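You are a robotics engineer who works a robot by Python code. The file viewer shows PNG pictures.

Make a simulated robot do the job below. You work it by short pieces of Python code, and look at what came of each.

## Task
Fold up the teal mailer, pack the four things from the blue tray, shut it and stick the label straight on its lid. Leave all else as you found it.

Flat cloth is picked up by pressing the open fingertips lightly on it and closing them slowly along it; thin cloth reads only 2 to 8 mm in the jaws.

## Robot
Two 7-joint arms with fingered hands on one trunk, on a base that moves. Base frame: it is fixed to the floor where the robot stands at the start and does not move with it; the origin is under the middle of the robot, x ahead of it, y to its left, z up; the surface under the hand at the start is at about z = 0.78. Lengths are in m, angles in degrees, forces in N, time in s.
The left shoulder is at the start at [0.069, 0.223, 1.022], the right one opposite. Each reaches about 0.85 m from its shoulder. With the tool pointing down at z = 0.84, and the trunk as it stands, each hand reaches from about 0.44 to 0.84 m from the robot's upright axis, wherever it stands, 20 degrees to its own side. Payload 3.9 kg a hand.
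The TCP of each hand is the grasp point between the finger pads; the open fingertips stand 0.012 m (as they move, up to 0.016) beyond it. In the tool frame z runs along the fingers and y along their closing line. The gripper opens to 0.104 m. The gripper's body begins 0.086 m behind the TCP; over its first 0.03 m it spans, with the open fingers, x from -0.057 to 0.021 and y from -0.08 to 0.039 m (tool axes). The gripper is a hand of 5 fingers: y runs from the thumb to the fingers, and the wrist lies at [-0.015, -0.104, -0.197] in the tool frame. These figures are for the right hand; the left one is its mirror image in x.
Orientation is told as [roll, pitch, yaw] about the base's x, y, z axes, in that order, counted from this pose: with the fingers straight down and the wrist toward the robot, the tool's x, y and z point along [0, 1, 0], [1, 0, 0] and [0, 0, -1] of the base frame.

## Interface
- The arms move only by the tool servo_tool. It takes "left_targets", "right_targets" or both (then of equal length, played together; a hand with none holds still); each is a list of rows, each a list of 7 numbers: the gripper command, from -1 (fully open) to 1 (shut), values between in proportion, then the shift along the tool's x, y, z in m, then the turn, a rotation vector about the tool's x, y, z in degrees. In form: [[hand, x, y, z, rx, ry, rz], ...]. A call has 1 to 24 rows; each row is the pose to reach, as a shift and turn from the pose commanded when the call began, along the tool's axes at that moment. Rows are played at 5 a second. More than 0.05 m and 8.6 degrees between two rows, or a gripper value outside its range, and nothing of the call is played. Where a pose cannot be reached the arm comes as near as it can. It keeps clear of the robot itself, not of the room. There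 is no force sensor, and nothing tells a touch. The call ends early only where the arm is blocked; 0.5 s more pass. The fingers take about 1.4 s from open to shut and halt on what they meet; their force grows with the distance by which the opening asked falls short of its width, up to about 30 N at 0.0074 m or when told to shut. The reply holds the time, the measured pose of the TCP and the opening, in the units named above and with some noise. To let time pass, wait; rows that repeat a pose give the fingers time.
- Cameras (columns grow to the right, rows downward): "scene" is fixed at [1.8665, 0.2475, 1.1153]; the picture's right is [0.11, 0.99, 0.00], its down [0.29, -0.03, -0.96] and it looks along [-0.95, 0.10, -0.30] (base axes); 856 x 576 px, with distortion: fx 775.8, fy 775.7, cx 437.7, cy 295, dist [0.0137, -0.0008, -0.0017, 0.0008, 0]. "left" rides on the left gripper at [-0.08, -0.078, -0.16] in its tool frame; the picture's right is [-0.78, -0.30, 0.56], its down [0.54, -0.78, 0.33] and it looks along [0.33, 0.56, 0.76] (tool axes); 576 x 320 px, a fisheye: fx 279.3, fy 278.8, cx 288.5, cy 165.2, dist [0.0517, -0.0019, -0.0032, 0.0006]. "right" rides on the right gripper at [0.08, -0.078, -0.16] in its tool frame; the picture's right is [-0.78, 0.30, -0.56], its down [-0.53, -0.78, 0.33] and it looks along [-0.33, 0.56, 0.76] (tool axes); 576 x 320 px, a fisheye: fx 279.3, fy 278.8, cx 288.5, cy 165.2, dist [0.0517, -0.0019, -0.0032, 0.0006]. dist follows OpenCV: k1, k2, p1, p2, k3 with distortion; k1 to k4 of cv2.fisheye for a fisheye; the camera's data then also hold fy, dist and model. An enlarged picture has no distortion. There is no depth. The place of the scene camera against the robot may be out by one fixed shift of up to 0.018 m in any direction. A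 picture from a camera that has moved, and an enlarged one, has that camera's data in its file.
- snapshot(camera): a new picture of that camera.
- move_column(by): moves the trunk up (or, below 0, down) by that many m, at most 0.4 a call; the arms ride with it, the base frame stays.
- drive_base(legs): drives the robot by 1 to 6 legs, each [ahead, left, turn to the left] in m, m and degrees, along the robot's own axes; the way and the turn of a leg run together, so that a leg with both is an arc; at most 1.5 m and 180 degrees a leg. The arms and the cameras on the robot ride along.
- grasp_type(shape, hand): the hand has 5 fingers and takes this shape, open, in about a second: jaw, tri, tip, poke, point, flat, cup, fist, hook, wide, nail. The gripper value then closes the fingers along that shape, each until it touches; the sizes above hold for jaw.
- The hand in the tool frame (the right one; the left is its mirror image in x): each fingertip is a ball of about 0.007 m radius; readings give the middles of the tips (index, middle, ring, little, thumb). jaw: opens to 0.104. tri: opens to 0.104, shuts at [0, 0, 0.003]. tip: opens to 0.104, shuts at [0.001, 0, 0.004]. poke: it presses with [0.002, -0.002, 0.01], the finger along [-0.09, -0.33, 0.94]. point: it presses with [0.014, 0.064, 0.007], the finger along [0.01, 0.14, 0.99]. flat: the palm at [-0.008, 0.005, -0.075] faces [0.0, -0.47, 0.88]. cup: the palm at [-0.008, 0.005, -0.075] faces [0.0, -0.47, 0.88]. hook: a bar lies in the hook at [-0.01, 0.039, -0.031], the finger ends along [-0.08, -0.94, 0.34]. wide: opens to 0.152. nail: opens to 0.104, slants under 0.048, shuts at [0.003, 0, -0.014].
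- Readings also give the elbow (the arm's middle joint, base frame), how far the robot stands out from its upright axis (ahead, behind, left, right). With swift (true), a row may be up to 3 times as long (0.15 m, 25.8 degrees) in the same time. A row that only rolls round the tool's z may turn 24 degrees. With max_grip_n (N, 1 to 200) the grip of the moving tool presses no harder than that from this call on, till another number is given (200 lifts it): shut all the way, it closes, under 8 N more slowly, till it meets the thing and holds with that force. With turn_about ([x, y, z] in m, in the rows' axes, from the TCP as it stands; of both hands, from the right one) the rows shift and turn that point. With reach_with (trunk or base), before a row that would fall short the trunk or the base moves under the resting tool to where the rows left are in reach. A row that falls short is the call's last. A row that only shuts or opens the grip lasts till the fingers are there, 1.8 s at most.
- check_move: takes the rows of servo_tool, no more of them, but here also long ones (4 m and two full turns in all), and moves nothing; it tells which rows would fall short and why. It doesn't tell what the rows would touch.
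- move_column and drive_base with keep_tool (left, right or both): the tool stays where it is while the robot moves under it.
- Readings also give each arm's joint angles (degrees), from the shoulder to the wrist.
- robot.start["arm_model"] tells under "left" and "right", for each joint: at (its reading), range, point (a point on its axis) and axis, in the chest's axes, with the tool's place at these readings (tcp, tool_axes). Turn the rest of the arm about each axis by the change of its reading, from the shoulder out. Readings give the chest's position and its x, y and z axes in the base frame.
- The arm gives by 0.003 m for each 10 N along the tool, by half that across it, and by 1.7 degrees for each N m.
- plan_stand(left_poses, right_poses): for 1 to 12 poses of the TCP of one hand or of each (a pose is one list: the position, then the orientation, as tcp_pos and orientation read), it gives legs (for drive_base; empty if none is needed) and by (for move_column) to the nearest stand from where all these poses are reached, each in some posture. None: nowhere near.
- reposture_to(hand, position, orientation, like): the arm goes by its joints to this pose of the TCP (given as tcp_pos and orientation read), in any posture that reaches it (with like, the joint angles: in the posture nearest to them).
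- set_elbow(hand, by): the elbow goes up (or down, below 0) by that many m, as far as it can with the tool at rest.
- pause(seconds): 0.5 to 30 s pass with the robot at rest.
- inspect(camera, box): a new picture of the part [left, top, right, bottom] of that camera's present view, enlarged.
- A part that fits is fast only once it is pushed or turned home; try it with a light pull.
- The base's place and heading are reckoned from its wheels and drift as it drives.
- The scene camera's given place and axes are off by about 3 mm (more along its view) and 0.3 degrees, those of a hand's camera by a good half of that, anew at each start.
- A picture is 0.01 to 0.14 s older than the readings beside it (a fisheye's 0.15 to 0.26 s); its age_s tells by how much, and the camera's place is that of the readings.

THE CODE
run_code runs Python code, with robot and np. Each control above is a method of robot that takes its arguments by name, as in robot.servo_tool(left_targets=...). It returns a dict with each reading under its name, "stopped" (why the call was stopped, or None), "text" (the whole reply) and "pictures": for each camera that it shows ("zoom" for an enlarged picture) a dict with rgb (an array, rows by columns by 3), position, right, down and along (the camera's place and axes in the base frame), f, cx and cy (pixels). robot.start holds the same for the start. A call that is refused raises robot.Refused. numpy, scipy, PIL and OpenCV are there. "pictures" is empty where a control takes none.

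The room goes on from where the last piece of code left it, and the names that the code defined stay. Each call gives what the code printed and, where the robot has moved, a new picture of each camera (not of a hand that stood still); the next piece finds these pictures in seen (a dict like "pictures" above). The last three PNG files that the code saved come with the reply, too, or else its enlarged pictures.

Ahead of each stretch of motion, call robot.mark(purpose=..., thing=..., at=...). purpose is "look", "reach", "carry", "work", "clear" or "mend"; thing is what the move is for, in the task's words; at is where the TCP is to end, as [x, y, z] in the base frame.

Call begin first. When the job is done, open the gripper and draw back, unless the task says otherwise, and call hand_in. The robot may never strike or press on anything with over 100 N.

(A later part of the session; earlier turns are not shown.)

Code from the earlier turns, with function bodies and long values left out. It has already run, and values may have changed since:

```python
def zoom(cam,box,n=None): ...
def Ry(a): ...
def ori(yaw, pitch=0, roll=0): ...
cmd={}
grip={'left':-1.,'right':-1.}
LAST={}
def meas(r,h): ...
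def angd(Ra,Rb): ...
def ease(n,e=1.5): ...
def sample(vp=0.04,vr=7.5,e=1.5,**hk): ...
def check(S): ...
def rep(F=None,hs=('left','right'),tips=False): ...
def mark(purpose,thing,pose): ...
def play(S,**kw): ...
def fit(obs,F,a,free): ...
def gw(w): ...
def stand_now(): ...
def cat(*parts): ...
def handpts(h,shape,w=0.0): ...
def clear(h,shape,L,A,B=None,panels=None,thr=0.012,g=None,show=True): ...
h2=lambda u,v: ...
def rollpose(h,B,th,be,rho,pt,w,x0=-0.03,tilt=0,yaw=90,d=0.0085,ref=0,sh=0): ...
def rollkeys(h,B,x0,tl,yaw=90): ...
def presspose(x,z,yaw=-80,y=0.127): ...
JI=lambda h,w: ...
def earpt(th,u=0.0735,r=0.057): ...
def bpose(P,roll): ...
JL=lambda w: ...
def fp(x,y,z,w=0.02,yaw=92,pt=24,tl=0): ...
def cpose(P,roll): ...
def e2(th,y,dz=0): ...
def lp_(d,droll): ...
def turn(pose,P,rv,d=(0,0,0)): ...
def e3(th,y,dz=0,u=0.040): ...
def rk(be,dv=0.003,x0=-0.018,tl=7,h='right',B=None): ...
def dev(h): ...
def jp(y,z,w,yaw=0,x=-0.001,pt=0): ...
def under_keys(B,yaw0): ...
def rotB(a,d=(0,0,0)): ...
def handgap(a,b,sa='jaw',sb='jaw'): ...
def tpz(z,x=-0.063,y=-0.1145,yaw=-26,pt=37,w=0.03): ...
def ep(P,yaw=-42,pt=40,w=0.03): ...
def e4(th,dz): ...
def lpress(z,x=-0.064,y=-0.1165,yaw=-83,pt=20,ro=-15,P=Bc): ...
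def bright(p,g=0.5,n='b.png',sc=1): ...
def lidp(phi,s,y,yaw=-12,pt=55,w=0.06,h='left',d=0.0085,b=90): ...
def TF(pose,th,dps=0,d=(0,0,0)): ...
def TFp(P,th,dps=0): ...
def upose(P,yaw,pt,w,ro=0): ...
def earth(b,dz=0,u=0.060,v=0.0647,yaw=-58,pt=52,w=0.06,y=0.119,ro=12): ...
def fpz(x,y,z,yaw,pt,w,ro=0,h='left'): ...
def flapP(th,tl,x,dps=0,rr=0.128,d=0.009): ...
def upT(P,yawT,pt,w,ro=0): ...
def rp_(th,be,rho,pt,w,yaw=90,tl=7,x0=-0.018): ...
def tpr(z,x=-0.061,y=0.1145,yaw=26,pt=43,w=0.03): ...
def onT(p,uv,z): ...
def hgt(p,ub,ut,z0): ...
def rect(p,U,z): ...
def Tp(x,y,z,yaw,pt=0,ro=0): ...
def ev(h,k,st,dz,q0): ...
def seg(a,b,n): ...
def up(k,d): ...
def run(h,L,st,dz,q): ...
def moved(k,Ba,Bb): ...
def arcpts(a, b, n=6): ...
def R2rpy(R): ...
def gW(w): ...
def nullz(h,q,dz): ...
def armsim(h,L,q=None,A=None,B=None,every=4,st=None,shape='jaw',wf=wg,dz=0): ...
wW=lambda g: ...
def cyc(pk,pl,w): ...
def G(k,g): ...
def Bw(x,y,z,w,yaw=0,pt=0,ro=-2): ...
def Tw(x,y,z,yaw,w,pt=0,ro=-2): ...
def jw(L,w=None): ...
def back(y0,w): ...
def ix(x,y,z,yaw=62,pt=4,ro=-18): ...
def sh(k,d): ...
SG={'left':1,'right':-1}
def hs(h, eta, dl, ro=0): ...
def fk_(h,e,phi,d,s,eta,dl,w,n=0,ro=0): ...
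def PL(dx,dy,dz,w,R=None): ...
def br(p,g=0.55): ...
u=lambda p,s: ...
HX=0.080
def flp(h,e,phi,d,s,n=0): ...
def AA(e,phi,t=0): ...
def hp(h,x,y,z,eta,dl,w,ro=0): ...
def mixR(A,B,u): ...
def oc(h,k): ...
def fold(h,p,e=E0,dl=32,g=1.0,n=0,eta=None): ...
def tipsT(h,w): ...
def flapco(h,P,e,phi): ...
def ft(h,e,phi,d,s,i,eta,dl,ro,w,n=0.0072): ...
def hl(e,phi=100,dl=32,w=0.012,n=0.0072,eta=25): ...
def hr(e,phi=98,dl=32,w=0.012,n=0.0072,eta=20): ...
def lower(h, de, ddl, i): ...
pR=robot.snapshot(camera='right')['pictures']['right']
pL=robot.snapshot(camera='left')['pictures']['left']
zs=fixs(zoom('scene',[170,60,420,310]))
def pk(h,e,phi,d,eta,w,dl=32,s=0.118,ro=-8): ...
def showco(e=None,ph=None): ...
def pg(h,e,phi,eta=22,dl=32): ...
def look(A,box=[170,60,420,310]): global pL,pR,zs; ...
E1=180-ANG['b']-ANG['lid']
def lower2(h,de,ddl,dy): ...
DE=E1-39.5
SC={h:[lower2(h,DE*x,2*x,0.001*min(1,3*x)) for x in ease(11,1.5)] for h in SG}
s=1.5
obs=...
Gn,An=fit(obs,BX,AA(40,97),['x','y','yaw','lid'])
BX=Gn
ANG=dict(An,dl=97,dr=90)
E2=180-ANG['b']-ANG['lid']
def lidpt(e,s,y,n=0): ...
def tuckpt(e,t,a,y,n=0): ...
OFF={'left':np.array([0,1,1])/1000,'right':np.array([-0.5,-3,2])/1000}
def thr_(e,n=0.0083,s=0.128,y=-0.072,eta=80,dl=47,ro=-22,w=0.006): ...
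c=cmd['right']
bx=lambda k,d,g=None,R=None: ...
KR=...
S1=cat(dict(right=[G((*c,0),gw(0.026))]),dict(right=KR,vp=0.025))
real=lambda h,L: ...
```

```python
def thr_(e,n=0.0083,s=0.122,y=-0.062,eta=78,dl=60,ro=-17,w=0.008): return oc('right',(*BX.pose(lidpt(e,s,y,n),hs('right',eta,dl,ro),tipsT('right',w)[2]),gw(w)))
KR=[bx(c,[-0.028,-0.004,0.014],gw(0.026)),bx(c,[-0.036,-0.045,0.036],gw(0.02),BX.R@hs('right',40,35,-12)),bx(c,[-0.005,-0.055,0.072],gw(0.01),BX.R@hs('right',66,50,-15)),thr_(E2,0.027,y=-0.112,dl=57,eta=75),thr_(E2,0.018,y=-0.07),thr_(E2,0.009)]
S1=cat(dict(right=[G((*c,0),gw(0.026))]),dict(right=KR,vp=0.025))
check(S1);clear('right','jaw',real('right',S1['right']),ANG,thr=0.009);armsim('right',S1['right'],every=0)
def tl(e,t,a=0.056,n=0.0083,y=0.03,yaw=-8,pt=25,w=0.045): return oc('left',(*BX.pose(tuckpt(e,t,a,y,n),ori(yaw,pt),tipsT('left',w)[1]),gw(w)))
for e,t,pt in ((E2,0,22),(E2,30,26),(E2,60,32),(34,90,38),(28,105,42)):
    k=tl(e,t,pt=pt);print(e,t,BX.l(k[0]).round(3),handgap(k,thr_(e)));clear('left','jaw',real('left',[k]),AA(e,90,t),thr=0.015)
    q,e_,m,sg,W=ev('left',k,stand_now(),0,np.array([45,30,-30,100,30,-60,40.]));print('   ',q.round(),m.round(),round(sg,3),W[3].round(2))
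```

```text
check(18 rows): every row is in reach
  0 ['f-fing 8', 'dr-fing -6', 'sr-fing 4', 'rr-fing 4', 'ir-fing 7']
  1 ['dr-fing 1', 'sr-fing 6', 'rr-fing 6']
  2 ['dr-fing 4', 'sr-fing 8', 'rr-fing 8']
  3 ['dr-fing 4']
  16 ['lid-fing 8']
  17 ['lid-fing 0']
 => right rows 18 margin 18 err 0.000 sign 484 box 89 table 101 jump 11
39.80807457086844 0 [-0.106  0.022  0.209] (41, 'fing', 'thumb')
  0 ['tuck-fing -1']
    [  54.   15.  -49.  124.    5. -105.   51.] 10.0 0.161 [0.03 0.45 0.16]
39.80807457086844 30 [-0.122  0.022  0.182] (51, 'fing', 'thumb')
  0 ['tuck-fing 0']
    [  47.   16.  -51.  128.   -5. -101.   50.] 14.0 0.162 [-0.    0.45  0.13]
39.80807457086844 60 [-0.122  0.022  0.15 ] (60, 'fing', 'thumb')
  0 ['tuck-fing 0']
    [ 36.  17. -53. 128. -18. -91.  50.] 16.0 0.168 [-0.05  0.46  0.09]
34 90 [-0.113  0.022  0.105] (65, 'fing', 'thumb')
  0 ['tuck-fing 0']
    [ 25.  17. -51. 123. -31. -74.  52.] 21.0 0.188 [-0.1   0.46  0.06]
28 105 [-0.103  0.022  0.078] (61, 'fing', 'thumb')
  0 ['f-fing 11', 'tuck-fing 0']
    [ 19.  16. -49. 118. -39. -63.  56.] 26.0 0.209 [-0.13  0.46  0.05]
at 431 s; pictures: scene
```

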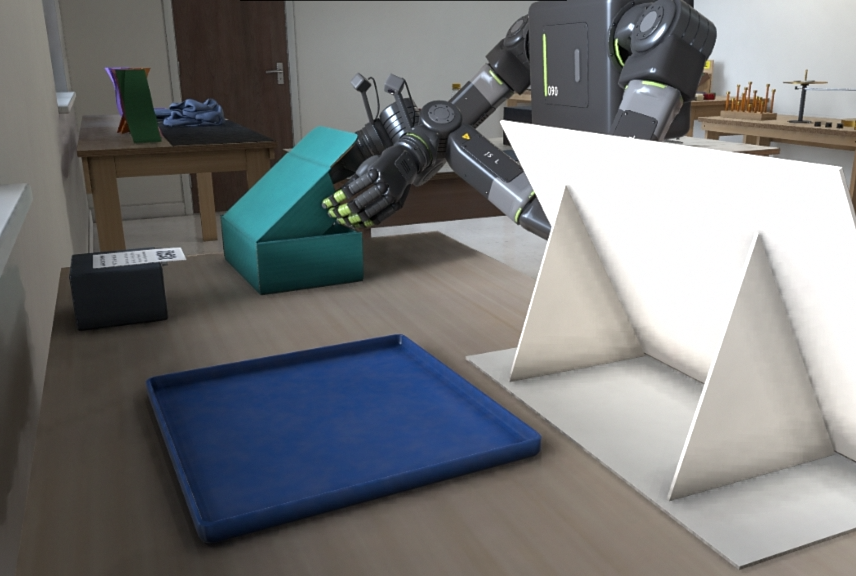

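```python
mark('reach','teal mailer lid',S1['right'][-1])
r=play(S1);rep(BX,tips=True)
p,R=meas(LAST,'right');F=BX.l(p+np.array(LAST['right_fingertips'])@R.T);nn=np.array([np.sin(np.radians(E2)),0,np.cos(np.radians(E2))]);print('n',((F-lidpt(E2,0,0))@nn*1000).round(1))
look(AA(E2,92),[190,90,420,300])
```

```text
left t 435.5 tcp [-39.6 102.9 119.1] dev mm [0.1 1.7 0. ] deg 0.3 w 0.0 q [ 32  13 -43 113 -29 -97 134] elb [-0.07  0.44  0.07]
   tips [[-32.8, 107.6, 122.3], [-39.9, 107.9, 106.8], [-54.0, 108.2, 96.0], [-69.2, 113.8, 88.3], [-39.6, 94.2, 118.6]]
right t 435.5 tcp [ -7.8 -34.2 173.6] dev mm [-2.6 -1.5 -0.8] deg 0.4 w 0.0078 q [ 72  20 -59  91  42 -83  91] elb [ 0.06 -0.16  0.24]
   tips [[4.6, -31.7, 171.1], [-1.5, -45.1, 162.9], [-10.4, -59.9, 158.7], [-15.3, -78.6, 161.7], [-18.1, -27.5, 173.0]]
n [24.6 14.4  5.5  4.7 11.5]
at 436 s; pictures: scene, right, rl.png, s.png
```

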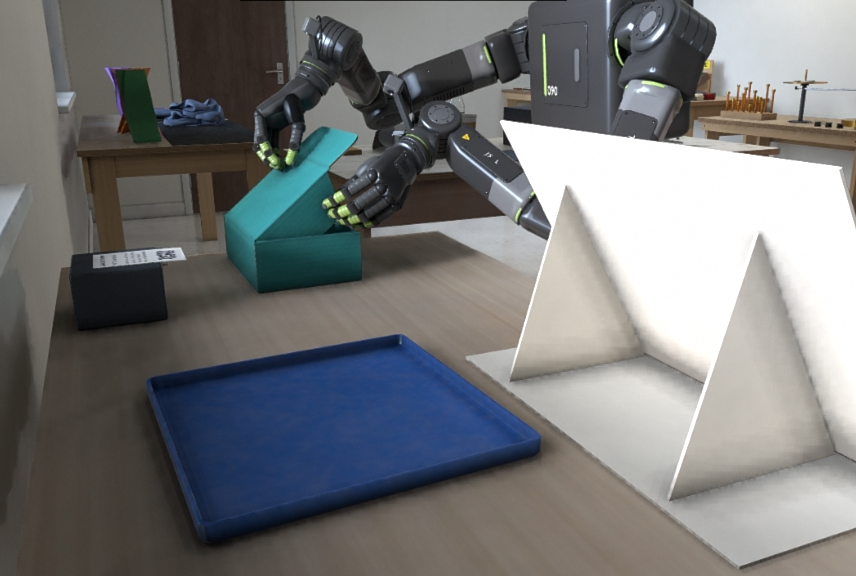

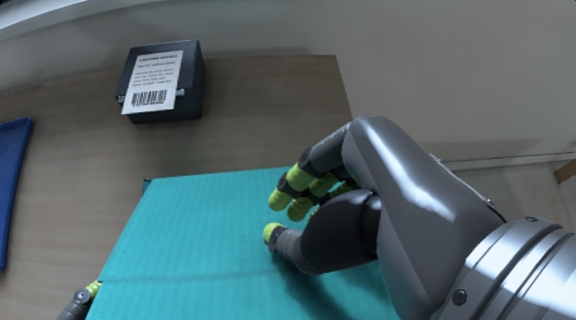

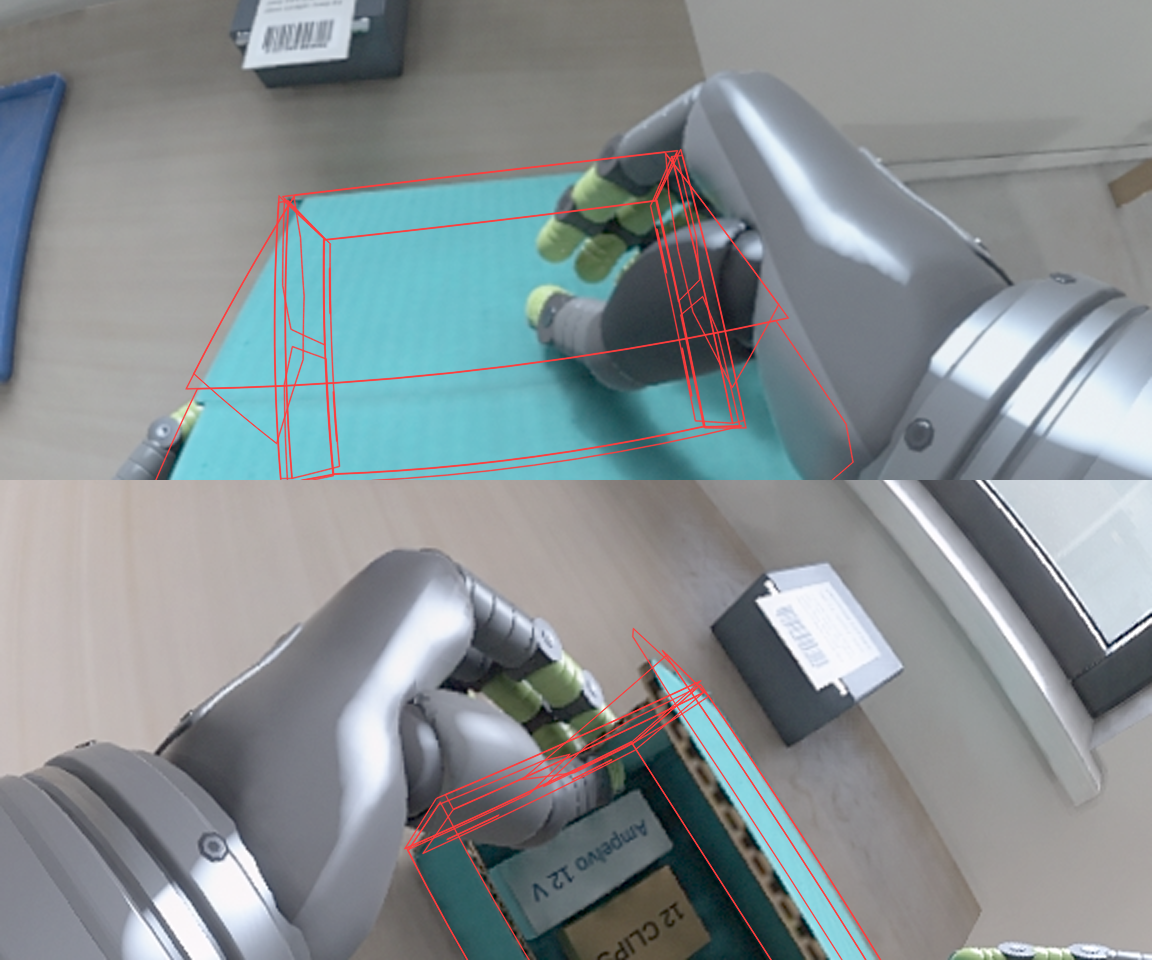

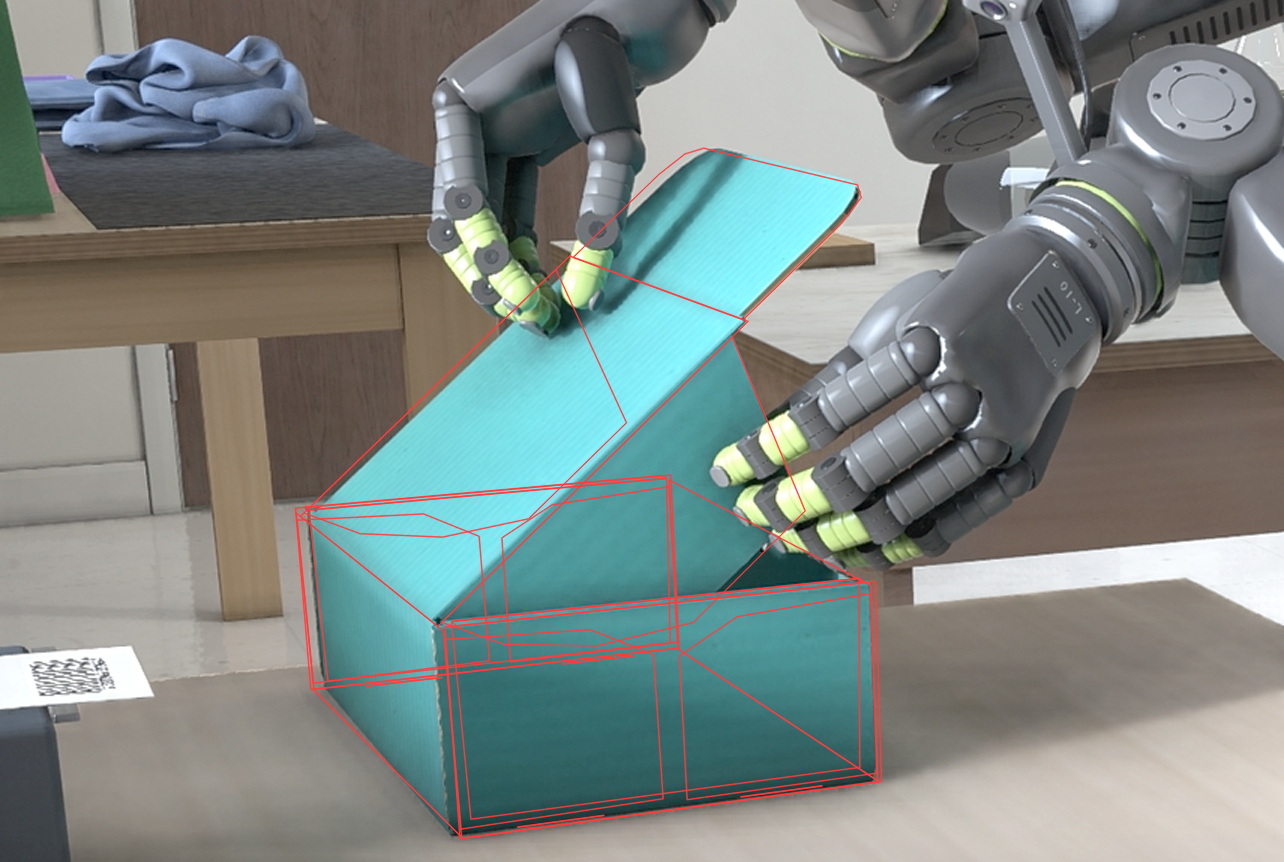

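```python
zLab6=zoom('right',[105,30,215,135])
s=1.5
obs=[(zs,u((453,835),s),'sl',0),(zs,u((435,626),s),'sl',1),(zs,u((871,584),s),'sl',2),(zs,u((877,777),s),'sl',3),(zs,u((306,514),s),'sr',2),(zs,u((320,684),s),'sr',3),(zs,u((741,321),s),'lid',2),(pR,u((199,563),2),'lid',2),(pR,u((286,361),2),'sl',1),(pR,u((560,335),2),'b',(1,2)),(pL,u((413,536),2),'sl',3)]
Gn,An=fit(obs,BX,AA(E2,92),['x','y','yaw','lid'])
BX=Gn;ANG=dict(An,dl=92,dr=90);E2=180-ANG['b']-ANG['lid'];print(E2);rep(BX,tips=True)
OFF={'left':np.array([0,0.5,0])/1000,'right':dev('right')/1000}
c=cmd['left'];Rp=BX.R@ori(-15,24);cr=(*meas(LAST,'right'),grip['right'])
KL=[bx(c,[-0.030,0.001,0.008],gw(0.026)),bx(c,[-0.075,0.0,0.03],gw(0.03),mixR(c[1],Rp,0.25)),(BX.w([-0.15,0.075,0.185]),mixR(c[1],Rp,0.65),gw(0.04)),(BX.w([-0.142,0.045,0.222]),mixR(c[1],Rp,0.95),gw(0.045)),tl(E2,0,n=0.022,y=0.035,yaw=-15,pt=24),tl(E2,0,n=0.010,y=0.035,yaw=-15,pt=24)]
S2=cat(dict(left=[G((*c,0),gw(0.026))]),dict(left=KL,vp=0.025))
check(S2);clear('left','jaw',real('left',S2['left']),ANG,thr=0.010);armsim('left',S2['left']);print([handgap(k,cr)[0] for k in S2['left']])
```

```text
fit {'x': -3.0, 'y': -5.8, 'yaw': -1.2, 'lid': 0.8} -> {'lid': 51.9} T [0.3321 0.1717] 2.8 res [ 0.8 -0.9  1.9 -1.4  0.5 -2.   0.5  0.4 -0.3 -4.4 -0.  -0.2  2.6  0.7
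 -0.3 -2.9  2.1 -3.4  3.  -2.7 -0.1]
39.05736429635786
left t 435.5 tcp [-38.9 107.9 119.1] dev mm [0.1 1.7 0. ] deg 0.3 w 0.0 q [ 32  13 -43 113 -29 -97 134] elb [-0.07  0.44  0.07]
   tips [[-32.2, 112.7, 122.3], [-39.3, 112.9, 106.8], [-53.4, 112.9, 96.0], [-68.7, 118.2, 88.3], [-38.7, 99.2, 118.6]]
right t 435.5 tcp [ -4.2 -28.5 173.6] dev mm [-2.5 -1.6 -0.8] deg 0.4 w 0.0078 q [ 72  20 -59  91  42 -83  91] elb [ 0.06 -0.16  0.24]
   tips [[8.2, -25.7, 171.1], [2.3, -39.2, 162.9], [-6.2, -54.3, 158.7], [-10.8, -73.0, 161.7], [-14.6, -22.1, 173.0]]
check(20 rows): every row is in reach
  0 ['f-fing 8', 'efl-fing 9', 'dl-fing -1', 'sl-fing 4', 'rl-fing 4', 'il-fing 8']
  1 ['dl-fing 5', 'sl-fing 7', 'rl-fing 7']
  2 ['dl-fing 8', 'sl-fing 9', 'rl-fing 9']
  3 ['dl-fing 9']
  17 ['tuck-fing 5']
  19 ['tuck-fing -1']
   0 [ 30  12 -41 113 -30 -96 133] m19 elb [-0.07  0.44  0.07] wr [0.09 0.23 0.22] sign188 box99
   4 [ 24   9 -39 120 -35 -97 125] m18 elb [-0.1   0.42  0.05] wr [0.06 0.23 0.23] sign213 box134
   8 [ 23  17 -41 135 -29 -96  97] m9 elb [-0.11  0.47  0.06] wr [0.   0.26 0.25] sign185 box191
   12 [  31   19  -43  141  -16 -100   71] m3 elb [-0.07  0.48  0.08] wr [-0.01  0.27  0.29] sign160 box217
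   16 [  48   19  -43  137    6 -105   49] m7 elb [0.   0.47 0.14] wr [0.01 0.26 0.35] sign144 box197
   19 [ 51  20 -45 128  10 -97  45] m16 elb [0.01 0.48 0.15] wr [0.05 0.25 0.35] sign138 box165
 => left rows 20 margin 3 err 0.000 sign 138 box 99 table 41 jump 7
[113, 110, 108, 112, 120, 129, 137, 139, 141, 143, 142, 134, 125, 115, 104, 93, 82, 61, 42, 46]
at 436 s; pictures: scene, 795_zoom.png
```

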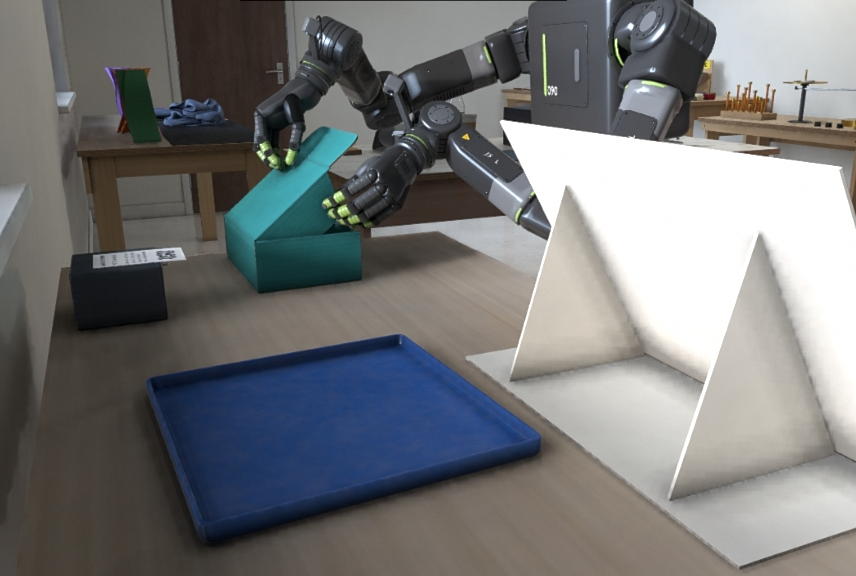

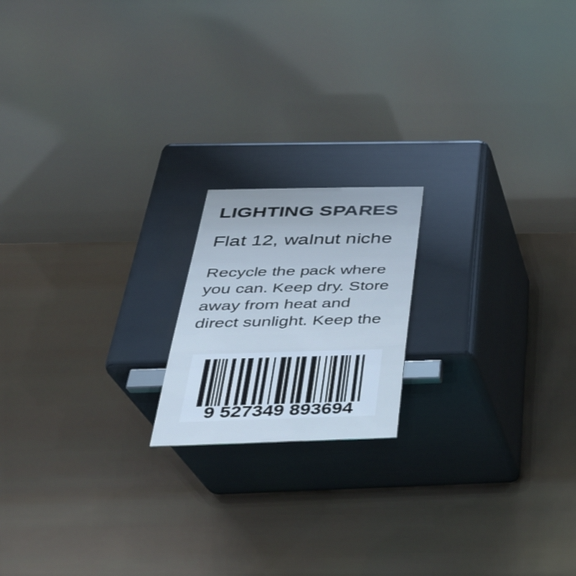

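```python
KL=[bx(c,[-0.030,0.004,0.010],gw(0.026)),(BX.w([-0.088,0.142,0.158]),mixR(c[1],Rp,0.28),gw(0.03)),(BX.w([-0.098,0.145,0.205]),mixR(c[1],Rp,0.68),gw(0.04)),tl(E2,0,n=0.024,y=0.10,yaw=-15,pt=24),tl(E2,0,n=0.019,y=0.05,yaw=-15,pt=24),tl(E2,0,n=0.012,y=0.04,yaw=-15,pt=24)]
S2=cat(dict(left=[G((*c,0),gw(0.026))]),dict(left=KL,vp=0.025))
check(S2);clear('left','jaw',real('left',S2['left']),ANG,thr=0.012);armsim('left',S2['left']);print([handgap(k,cr)[0] for k in S2['left']])
k=KL[-1];print((np.array([[(p-tuckpt(E2,0,0,0))@(tuckpt(E2,0,*a)-tuckpt(E2,0,0,0)) for a in ((1,0,0),(0,1,0),(0,0,1))] for p in BX.l(k[0]+tipsT('left',0.045)@k[1].T)])*1000).round(0))
```

```text
check(21 rows): every row is in reach
  0 ['f-fing 8', 'efl-fing 9', 'dl-fing -1', 'sl-fing 4', 'rl-fing 4', 'il-fing 8']
  1 ['dl-fing 5', 'sl-fing 7', 'rl-fing 7', 'il-fing 11']
  2 ['dl-fing 8', 'sl-fing 9', 'rl-fing 9']
  3 ['dl-fing 10']
  18 ['tuck-fing 12']
  19 ['tuck-fing 8']
  20 ['tuck-fing 1']
   0 [ 30  12 -41 113 -30 -96 133] m19 elb [-0.07  0.44  0.07] wr [0.09 0.23 0.22] sign188 box99
   4 [ 24   9 -38 120 -35 -97 125] m18 elb [-0.1   0.42  0.05] wr [0.06 0.23 0.23] sign211 box131
   8 [ 25  23 -34 133 -20 -92  98] m11 elb [-0.1   0.5   0.07] wr [0.03 0.3  0.26] sign161 box166
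   12 [ 34  33 -32 137   2 -91  74] m7 elb [-0.07  0.55  0.12] wr [0.03 0.34 0.31] sign125 box192
   16 [ 50  36 -39 133  20 -90  53] m10 elb [-0.02  0.56  0.17] wr [0.05 0.33 0.35] sign105 box191
   20 [ 57  26 -51 128  15 -95  53] m15 elb [0.02 0.51 0.18] wr [0.06 0.25 0.35] sign117 box168
 => left rows 21 margin 7 err 0.000 sign 102 box 99 table 41 jump 7
[113, 110, 108, 113, 122, 132, 144, 154, 155, 155, 155, 157, 159, 161, 154, 139, 119, 102, 79, 56, 50]
[[ 60.  23.  10.]
 [ 56.  40.  12.]
 [ 56.  56.  17.]
 [ 64.  72.  27.]
 [ 85.  43. -41.]]
at 436 s; pictures: scene
```

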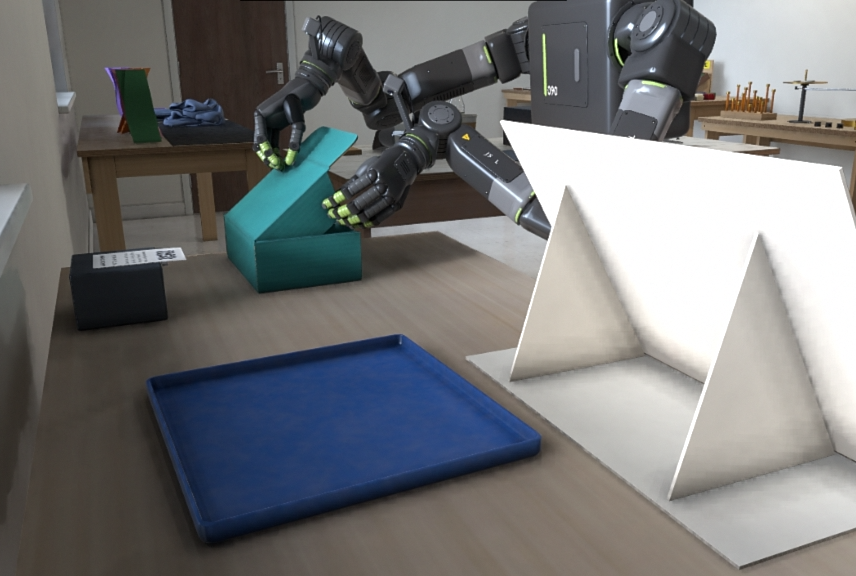

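```python
mark('reach','teal mailer tuck flap',S2['left'][-1])
r=play(S2);rep(BX,tips=True);look(AA(E2,90),[190,90,420,300])
```

```text
left t 441.6 tcp [-103.8   34.9  209.4] dev mm [ 2.2 -1.4 -0.1] deg 0.3 w 0.0426 q [ 64  28 -58 128  18 -94  60] elb [0.03 0.52 0.21]
   tips [[-78.5, 21.7, 216.6], [-73.8, 38.3, 217.0], [-70.1, 54.3, 222.0], [-69.7, 69.2, 232.8], [-128.2, 41.7, 194.5]]
right t 441.6 tcp [ -3.9 -28.3 173.8] dev mm [-2.3 -1.4 -0.6] deg 0.4 w 0.0078 q [ 72  20 -59  92  42 -83  91] elb [ 0.06 -0.16  0.24]
   tips [[8.4, -25.6, 171.2], [2.6, -39.1, 163.1], [-5.7, -53.5, 158.6], [-11.9, -72.3, 163.1], [-14.4, -21.9, 173.2]]
at 442 s; pictures: scene, left, rl.png, s.png
```

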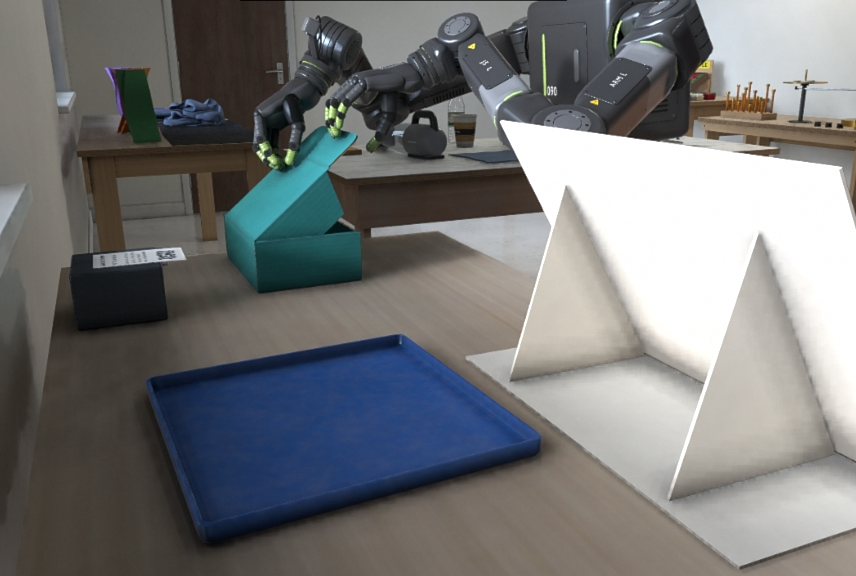

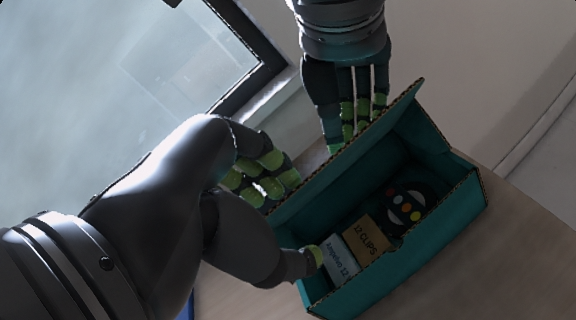

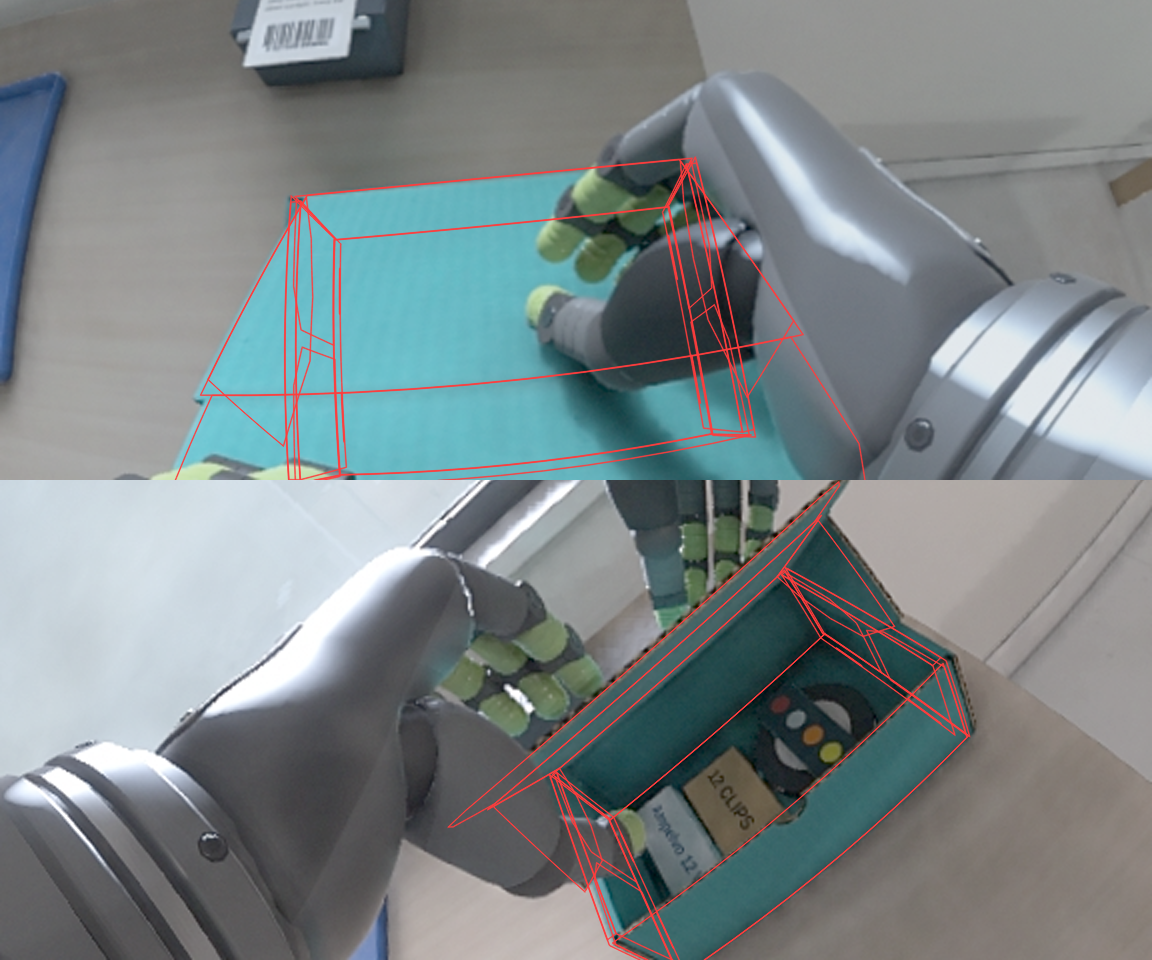

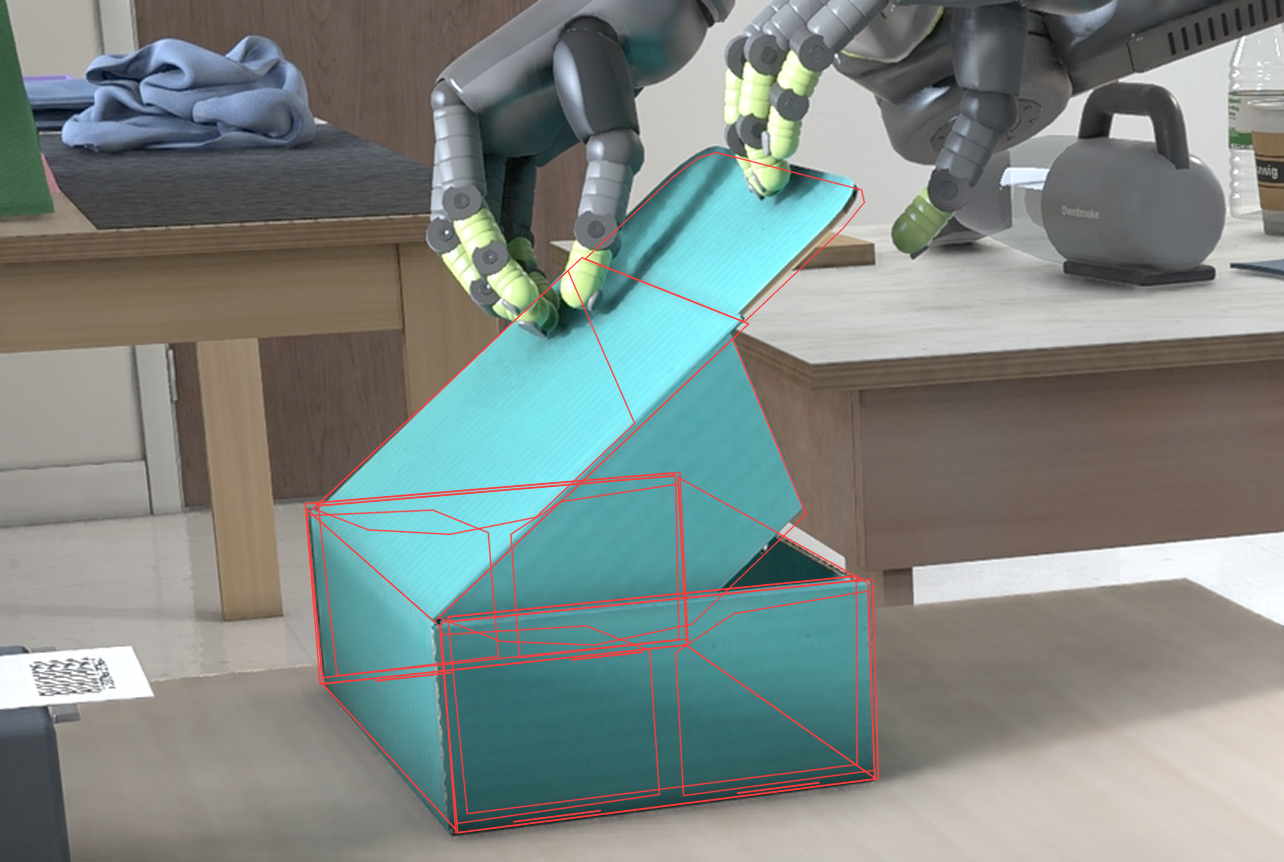

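```python
OFF['left']=dev('left')/1000;E2=39.8
def tk(e,t,a,pt,yaw=-12,y=0.04,n=0.0083,w=0.045): return tl(e,t,a=a,n=n,y=y,yaw=yaw,pt=pt,w=w)
S={'left':[tk(E2,55*x,0.055-0.008*x,24+6*x,-15+3*x,n=0.0083+0.002*(1-min(1,4*x))) for x in ease(9,1.5)]}
mark('work','teal mailer tuck flap',S['left'][-1])
r=play(S);rep(BX,tips=True);look(AA(E2,90,55),[190,90,420,300])
```

```text
left t 443.8 tcp [-117.4   36.4  161. ] dev mm [-0.2  0.   1.7] deg 0.3 w 0.0431 q [ 55  30 -66 131   0 -90  66] elb [0.01 0.53 0.18]
   tips [[-92.5, 24.4, 171.0], [-88.6, 41.3, 171.5], [-86.1, 57.5, 176.5], [-87.4, 72.7, 186.8], [-142.2, 42.1, 142.9]]
right t 443.8 tcp [ -4.1 -28.3 173.7] dev mm [-2.5 -1.4 -0.7] deg 0.4 w 0.0078 q [ 72  20 -59  92  42 -83  91] elb [ 0.06 -0.16  0.24]
   tips [[8.2, -25.6, 171.1], [2.4, -39.0, 163.0], [-7.0, -53.7, 158.9], [-12.1, -72.3, 163.0], [-14.6, -21.9, 173.1]]
at 444 s; pictures: scene, left, rl.png, s.png
```

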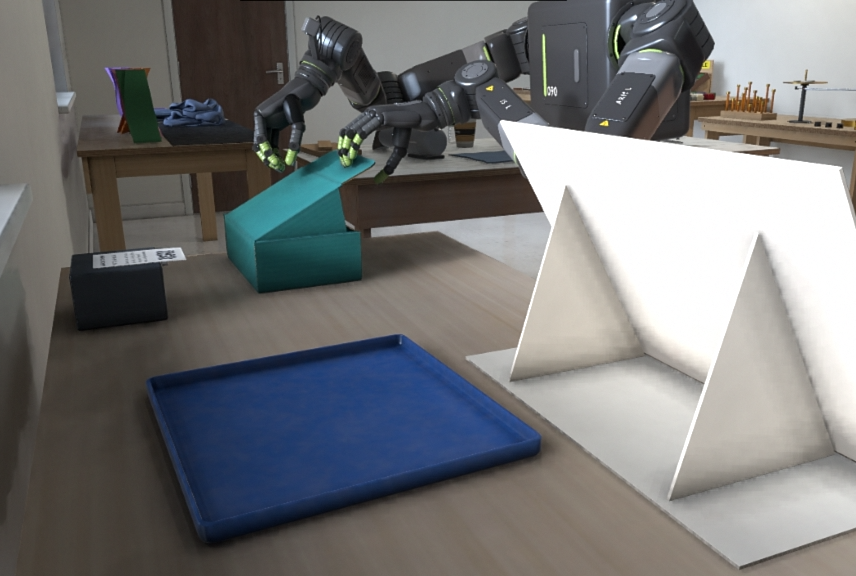

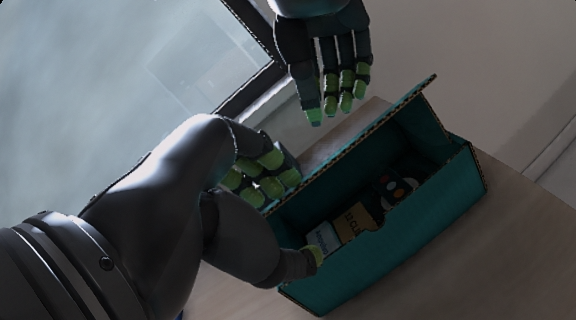

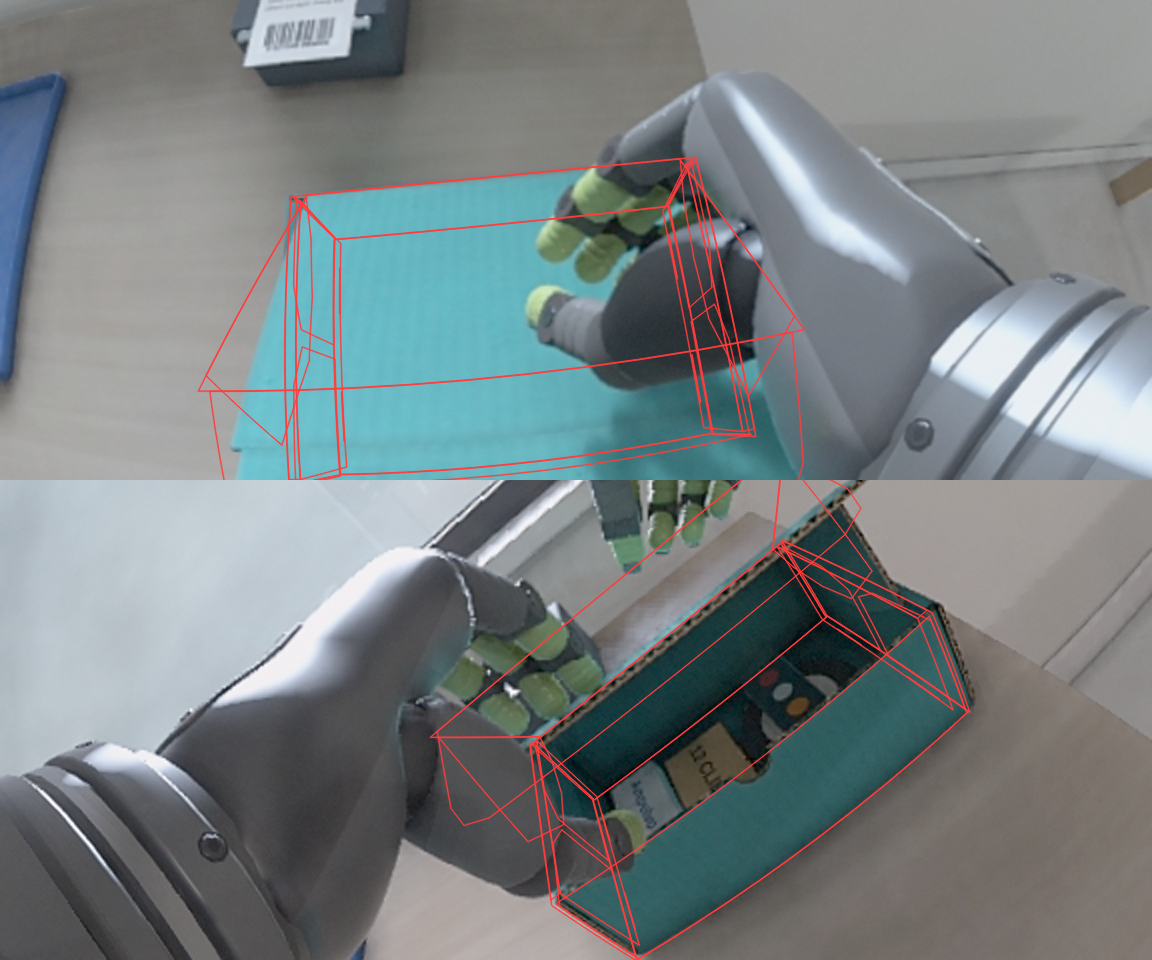

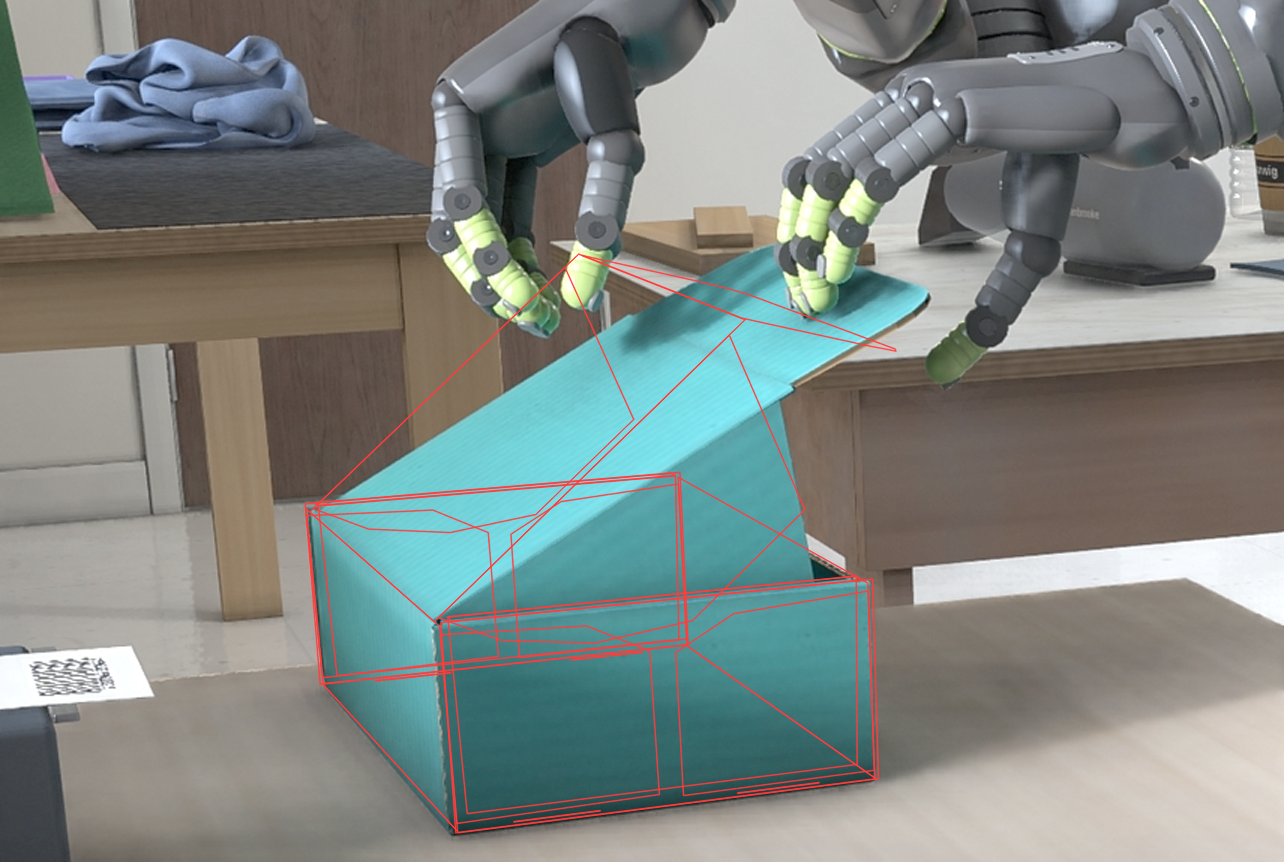

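```python
s=1.5
obs=[(zs,u((453,835),s),'sl',0),(zs,u((435,626),s),'sl',1),(zs,u((871,584),s),'sl',2),(zs,u((877,777),s),'sl',3),(zs,u((306,514),s),'sr',2),(zs,u((320,684),s),'sr',3),(zs,u((794,389),s),'lid',2),(zs,u((636,313),s),'lid',1),(zs,u((880,336),s),'tuck',(6,7)),(pR,u((232,610),2),'lid',2),(pR,u((286,361),2),'sl',1),(pL,u((974,388),2),'sr',0),(pL,u((940,284),2),'sr',1),(pL,u((638,636),2),'sl',3)]
Gn,An=fit(obs,BX,AA(26,90),['x','y','yaw','lid','tuck'])
BX=Gn;ANG=dict(An,dl=90,dr=90);E3=180-ANG['b']-ANG['lid'];print(E3)
def tuckco(h,e,t):
    p,R=meas(LAST,h);o=tuckpt(e,t,0,0)
    return (np.array([[(q-o)@(tuckpt(e,t,*a)-o) for a in ((1,0,0),(0,1,0),(0,0,1))] for q in BX.l(p+np.array(LAST[h+'_fingertips'])@R.T)])*1000).round(0).tolist()
print(tuckco('left',E3,0))
OFF={'left':np.array([0.5,-0.5,1])/1000,'right':np.array([-1.5,-2.5,0])/1000}
def th(e,t,a,n=-0.009,y=-0.086,eta=85,dl=16,ro=25,w=0.075): return oc('right',(*BX.pose(tuckpt(e,t,a,y,n),hs('right',eta,dl,ro),tipsT('right',w)[4]),gw(w)))
q=np.array(LAST['right_joint angles'])
for e,t,a in ((E3,0,0.013),(31,36,0.016),(37,72,0.021)):
    k=th(e,t,a);kl=tk(e,t,0.057-0.007*t/72,30+t/12);print(e,t,BX.l(k[0]).round(3),angd(k[1],cmd['right'][1]),handgap(kl,k));clear('right','jaw',real('right',[k]),AA(e,90,t),thr=0.02)
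    q,e_,m,sg,W=ev('right',k,stand_now(),0,q);print('   ',q.round(),m.round(),W[3].round(2),W[5].round(2))
```

```text
fit {'x': -0.7, 'y': -1.3, 'yaw': -0.0, 'lid': -1.6, 'tuck': 1.3} -> {'lid': 63.4, 'tuck': 1.3} T [0.3315 0.1703] 2.8 res [ 1.1 -1.4  2.1 -1.8  0.6 -2.3  0.6 -0.   0.2 -4.7  0.4 -0.6  0.9  0.7
 -4.4  1.5 -0.   1.7 -2.   3.5 -2.9 -1.   1.7 -2.   3.3  0.3  2.4]
27.564828151091014
[[42.0, 26.0, 5.0], [39.0, 43.0, 7.0], [39.0, 59.0, 12.0], [45.0, 74.0, 21.0], [73.0, 43.0, -43.0]]
27.564828151091014 0 [-0.03  -0.084  0.164] 62.81554512762933 (105, 'fing', 'thumb')
  0 ['lid-thumb 8', 'tuck-thumb -3', 'dr-thumb 18']
    [  82.   46. -106.   86.   56.   29.   84.] 41.0 [-0.01 -0.29  0.29] [ 0.21 -0.12  0.16]
31 36 [-0.025 -0.084  0.164] 62.81554512762933 (103, 'fing', 'thumb')
  0 ['lid-thumb 10', 'tuck-thumb -6', 'dr-thumb 16']
    [  81.   45. -105.   85.   54.   29.   86.] 42.0 [-0.   -0.28  0.29] [ 0.21 -0.12  0.16]
37 72 [-0.013 -0.084  0.168] 62.81554512762933 (101, 'fing', 'thumb')
  0 ['lid-thumb 11', 'tuck-thumb -7', 'dr-thumb 9']
    [  82.   44. -105.   82.   52.   29.   89.] 42.0 [ 0.   -0.28  0.29] [ 0.23 -0.12  0.17]
at 444 s; pictures: none, as the robot has not moved
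```

```python
E3=26.9;ANG=AA(E3,90)
def th(e,t,a,n=-0.011,y=-0.087,eta=87,dl=13,ro=22,w=0.072): return oc('right',(*BX.pose(tuckpt(e,t,a,y,n),hs('right',eta,dl,ro),tipsT('right',w)[4]),gw(w)))
c=cmd['right'];Rt=th(E3,0,0.013)[1]
KR=[(BX.w([-0.012,-0.095,0.175]),mixR(c[1],Rt,0.38),gw(0.04)),(BX.w([-0.026,-0.135,0.164]),mixR(c[1],Rt,0.78),gw(0.066)),th(E3,0,0.015,n=-0.018,y=-0.128),th(E3,0,0.014,n=-0.016,y=-0.095),th(E3,0,0.013,n=-0.0135)]
S3=sample(right=KR,vp=0.028)
check(S3);clear('right','jaw',real('right',S3['right']),ANG,thr=0.010);armsim('right',S3['right'],every=2)
```

```text
check(11 rows): every row is in reach
  9 ['tuck-thumb 7']
  10 ['tuck-thumb 2']
   0 [ 71  23 -58  93  43 -79  89] m35 elb [ 0.05 -0.18  0.24] wr [0.21 0.05 0.35] sign503 box120
   2 [ 62  35 -52 100  49 -60  80] m44 elb [-0.   -0.24  0.21] wr [ 0.2  -0.04  0.31] sign560 box126
   4 [ 53  44 -48  99  64 -38  62] m45 elb [-0.05 -0.28  0.2 ] wr [ 0.19 -0.11  0.26] sign592 box150
   6 [ 45  45 -42  92 103 -27  18] m52 elb [-0.07 -0.29  0.18] wr [ 0.2  -0.15  0.21] sign614 box176
   8 [ 34  32 -25  82 122 -41 -14] m41 elb [-0.09 -0.23  0.11] wr [ 0.21 -0.16  0.15] sign608 box180
   10 [ 35  28 -28  84 117 -36 -10] m47 elb [-0.08 -0.21  0.11] wr [ 0.21 -0.12  0.15] sign568 box139
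 => right rows 11 margin 35 err 0.000 sign 503 box 120 table 247 jump 25
at 444 s; pictures: scene
```

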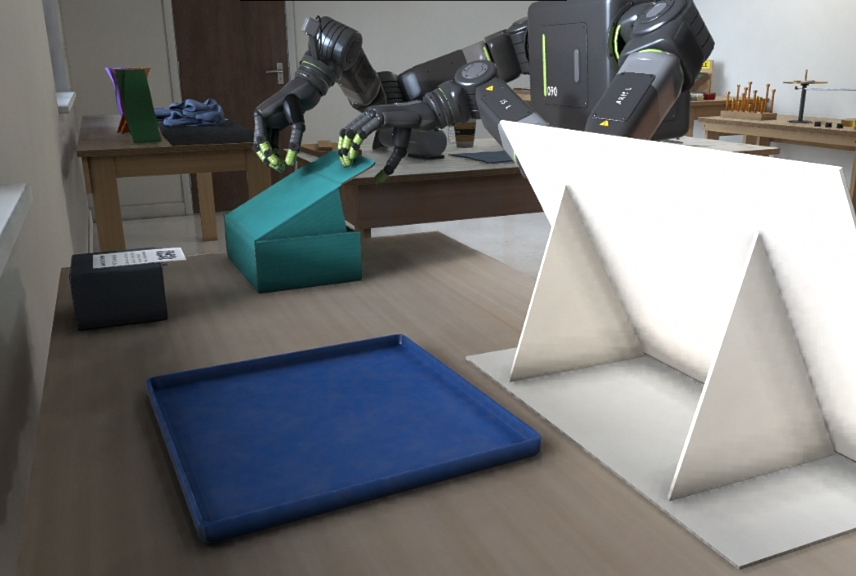

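```python
tv=tuckpt(E3,0,1,0)-tuckpt(E3,0,0,0);nv=tuckpt(E3,0,0,0,1)-tuckpt(E3,0,0,0)
kl=bx((*cmd['left'],grip['left']),0.015*tv+0.0008*nv)
S3=sample(right=KR,left=[kl],vp=0.028)
mark('mend','teal mailer tuck flap',S3['right'][-1])
r=play(S3);rep(BX);print(tuckco('left',E3,0));print(tuckco('right',E3,0));look(AA(E3,90,0),[190,90,420,300])
```

```text
left t 446.4 tcp [-128.4   35.   167. ] dev mm [ 1.2 -2.6  0.2] deg 0.1 w 0.0439 q [ 55  30 -66 133   0 -93  66] elb [0.01 0.53 0.17]
right t 446.4 tcp [-33.  -89.9 156.8] dev mm [ 0.6 -4.5  0.8] deg 0.4 w 0.0727 q [ 35  30 -28  84 118 -37 -11] elb [-0.08 -0.22  0.11]
[[56.0, 24.0, 8.0], [52.0, 40.0, 9.0], [52.0, 56.0, 15.0], [58.0, 71.0, 23.0], [87.0, 41.0, -41.0]]
[[-41.0, -83.0, 56.0], [-54.0, -87.0, 45.0], [-66.0, -95.0, 35.0], [-75.0, -110.0, 29.0], [12.0, -89.0, -12.0]]
at 446 s; pictures: scene, right, left, rl.png, s.png
```

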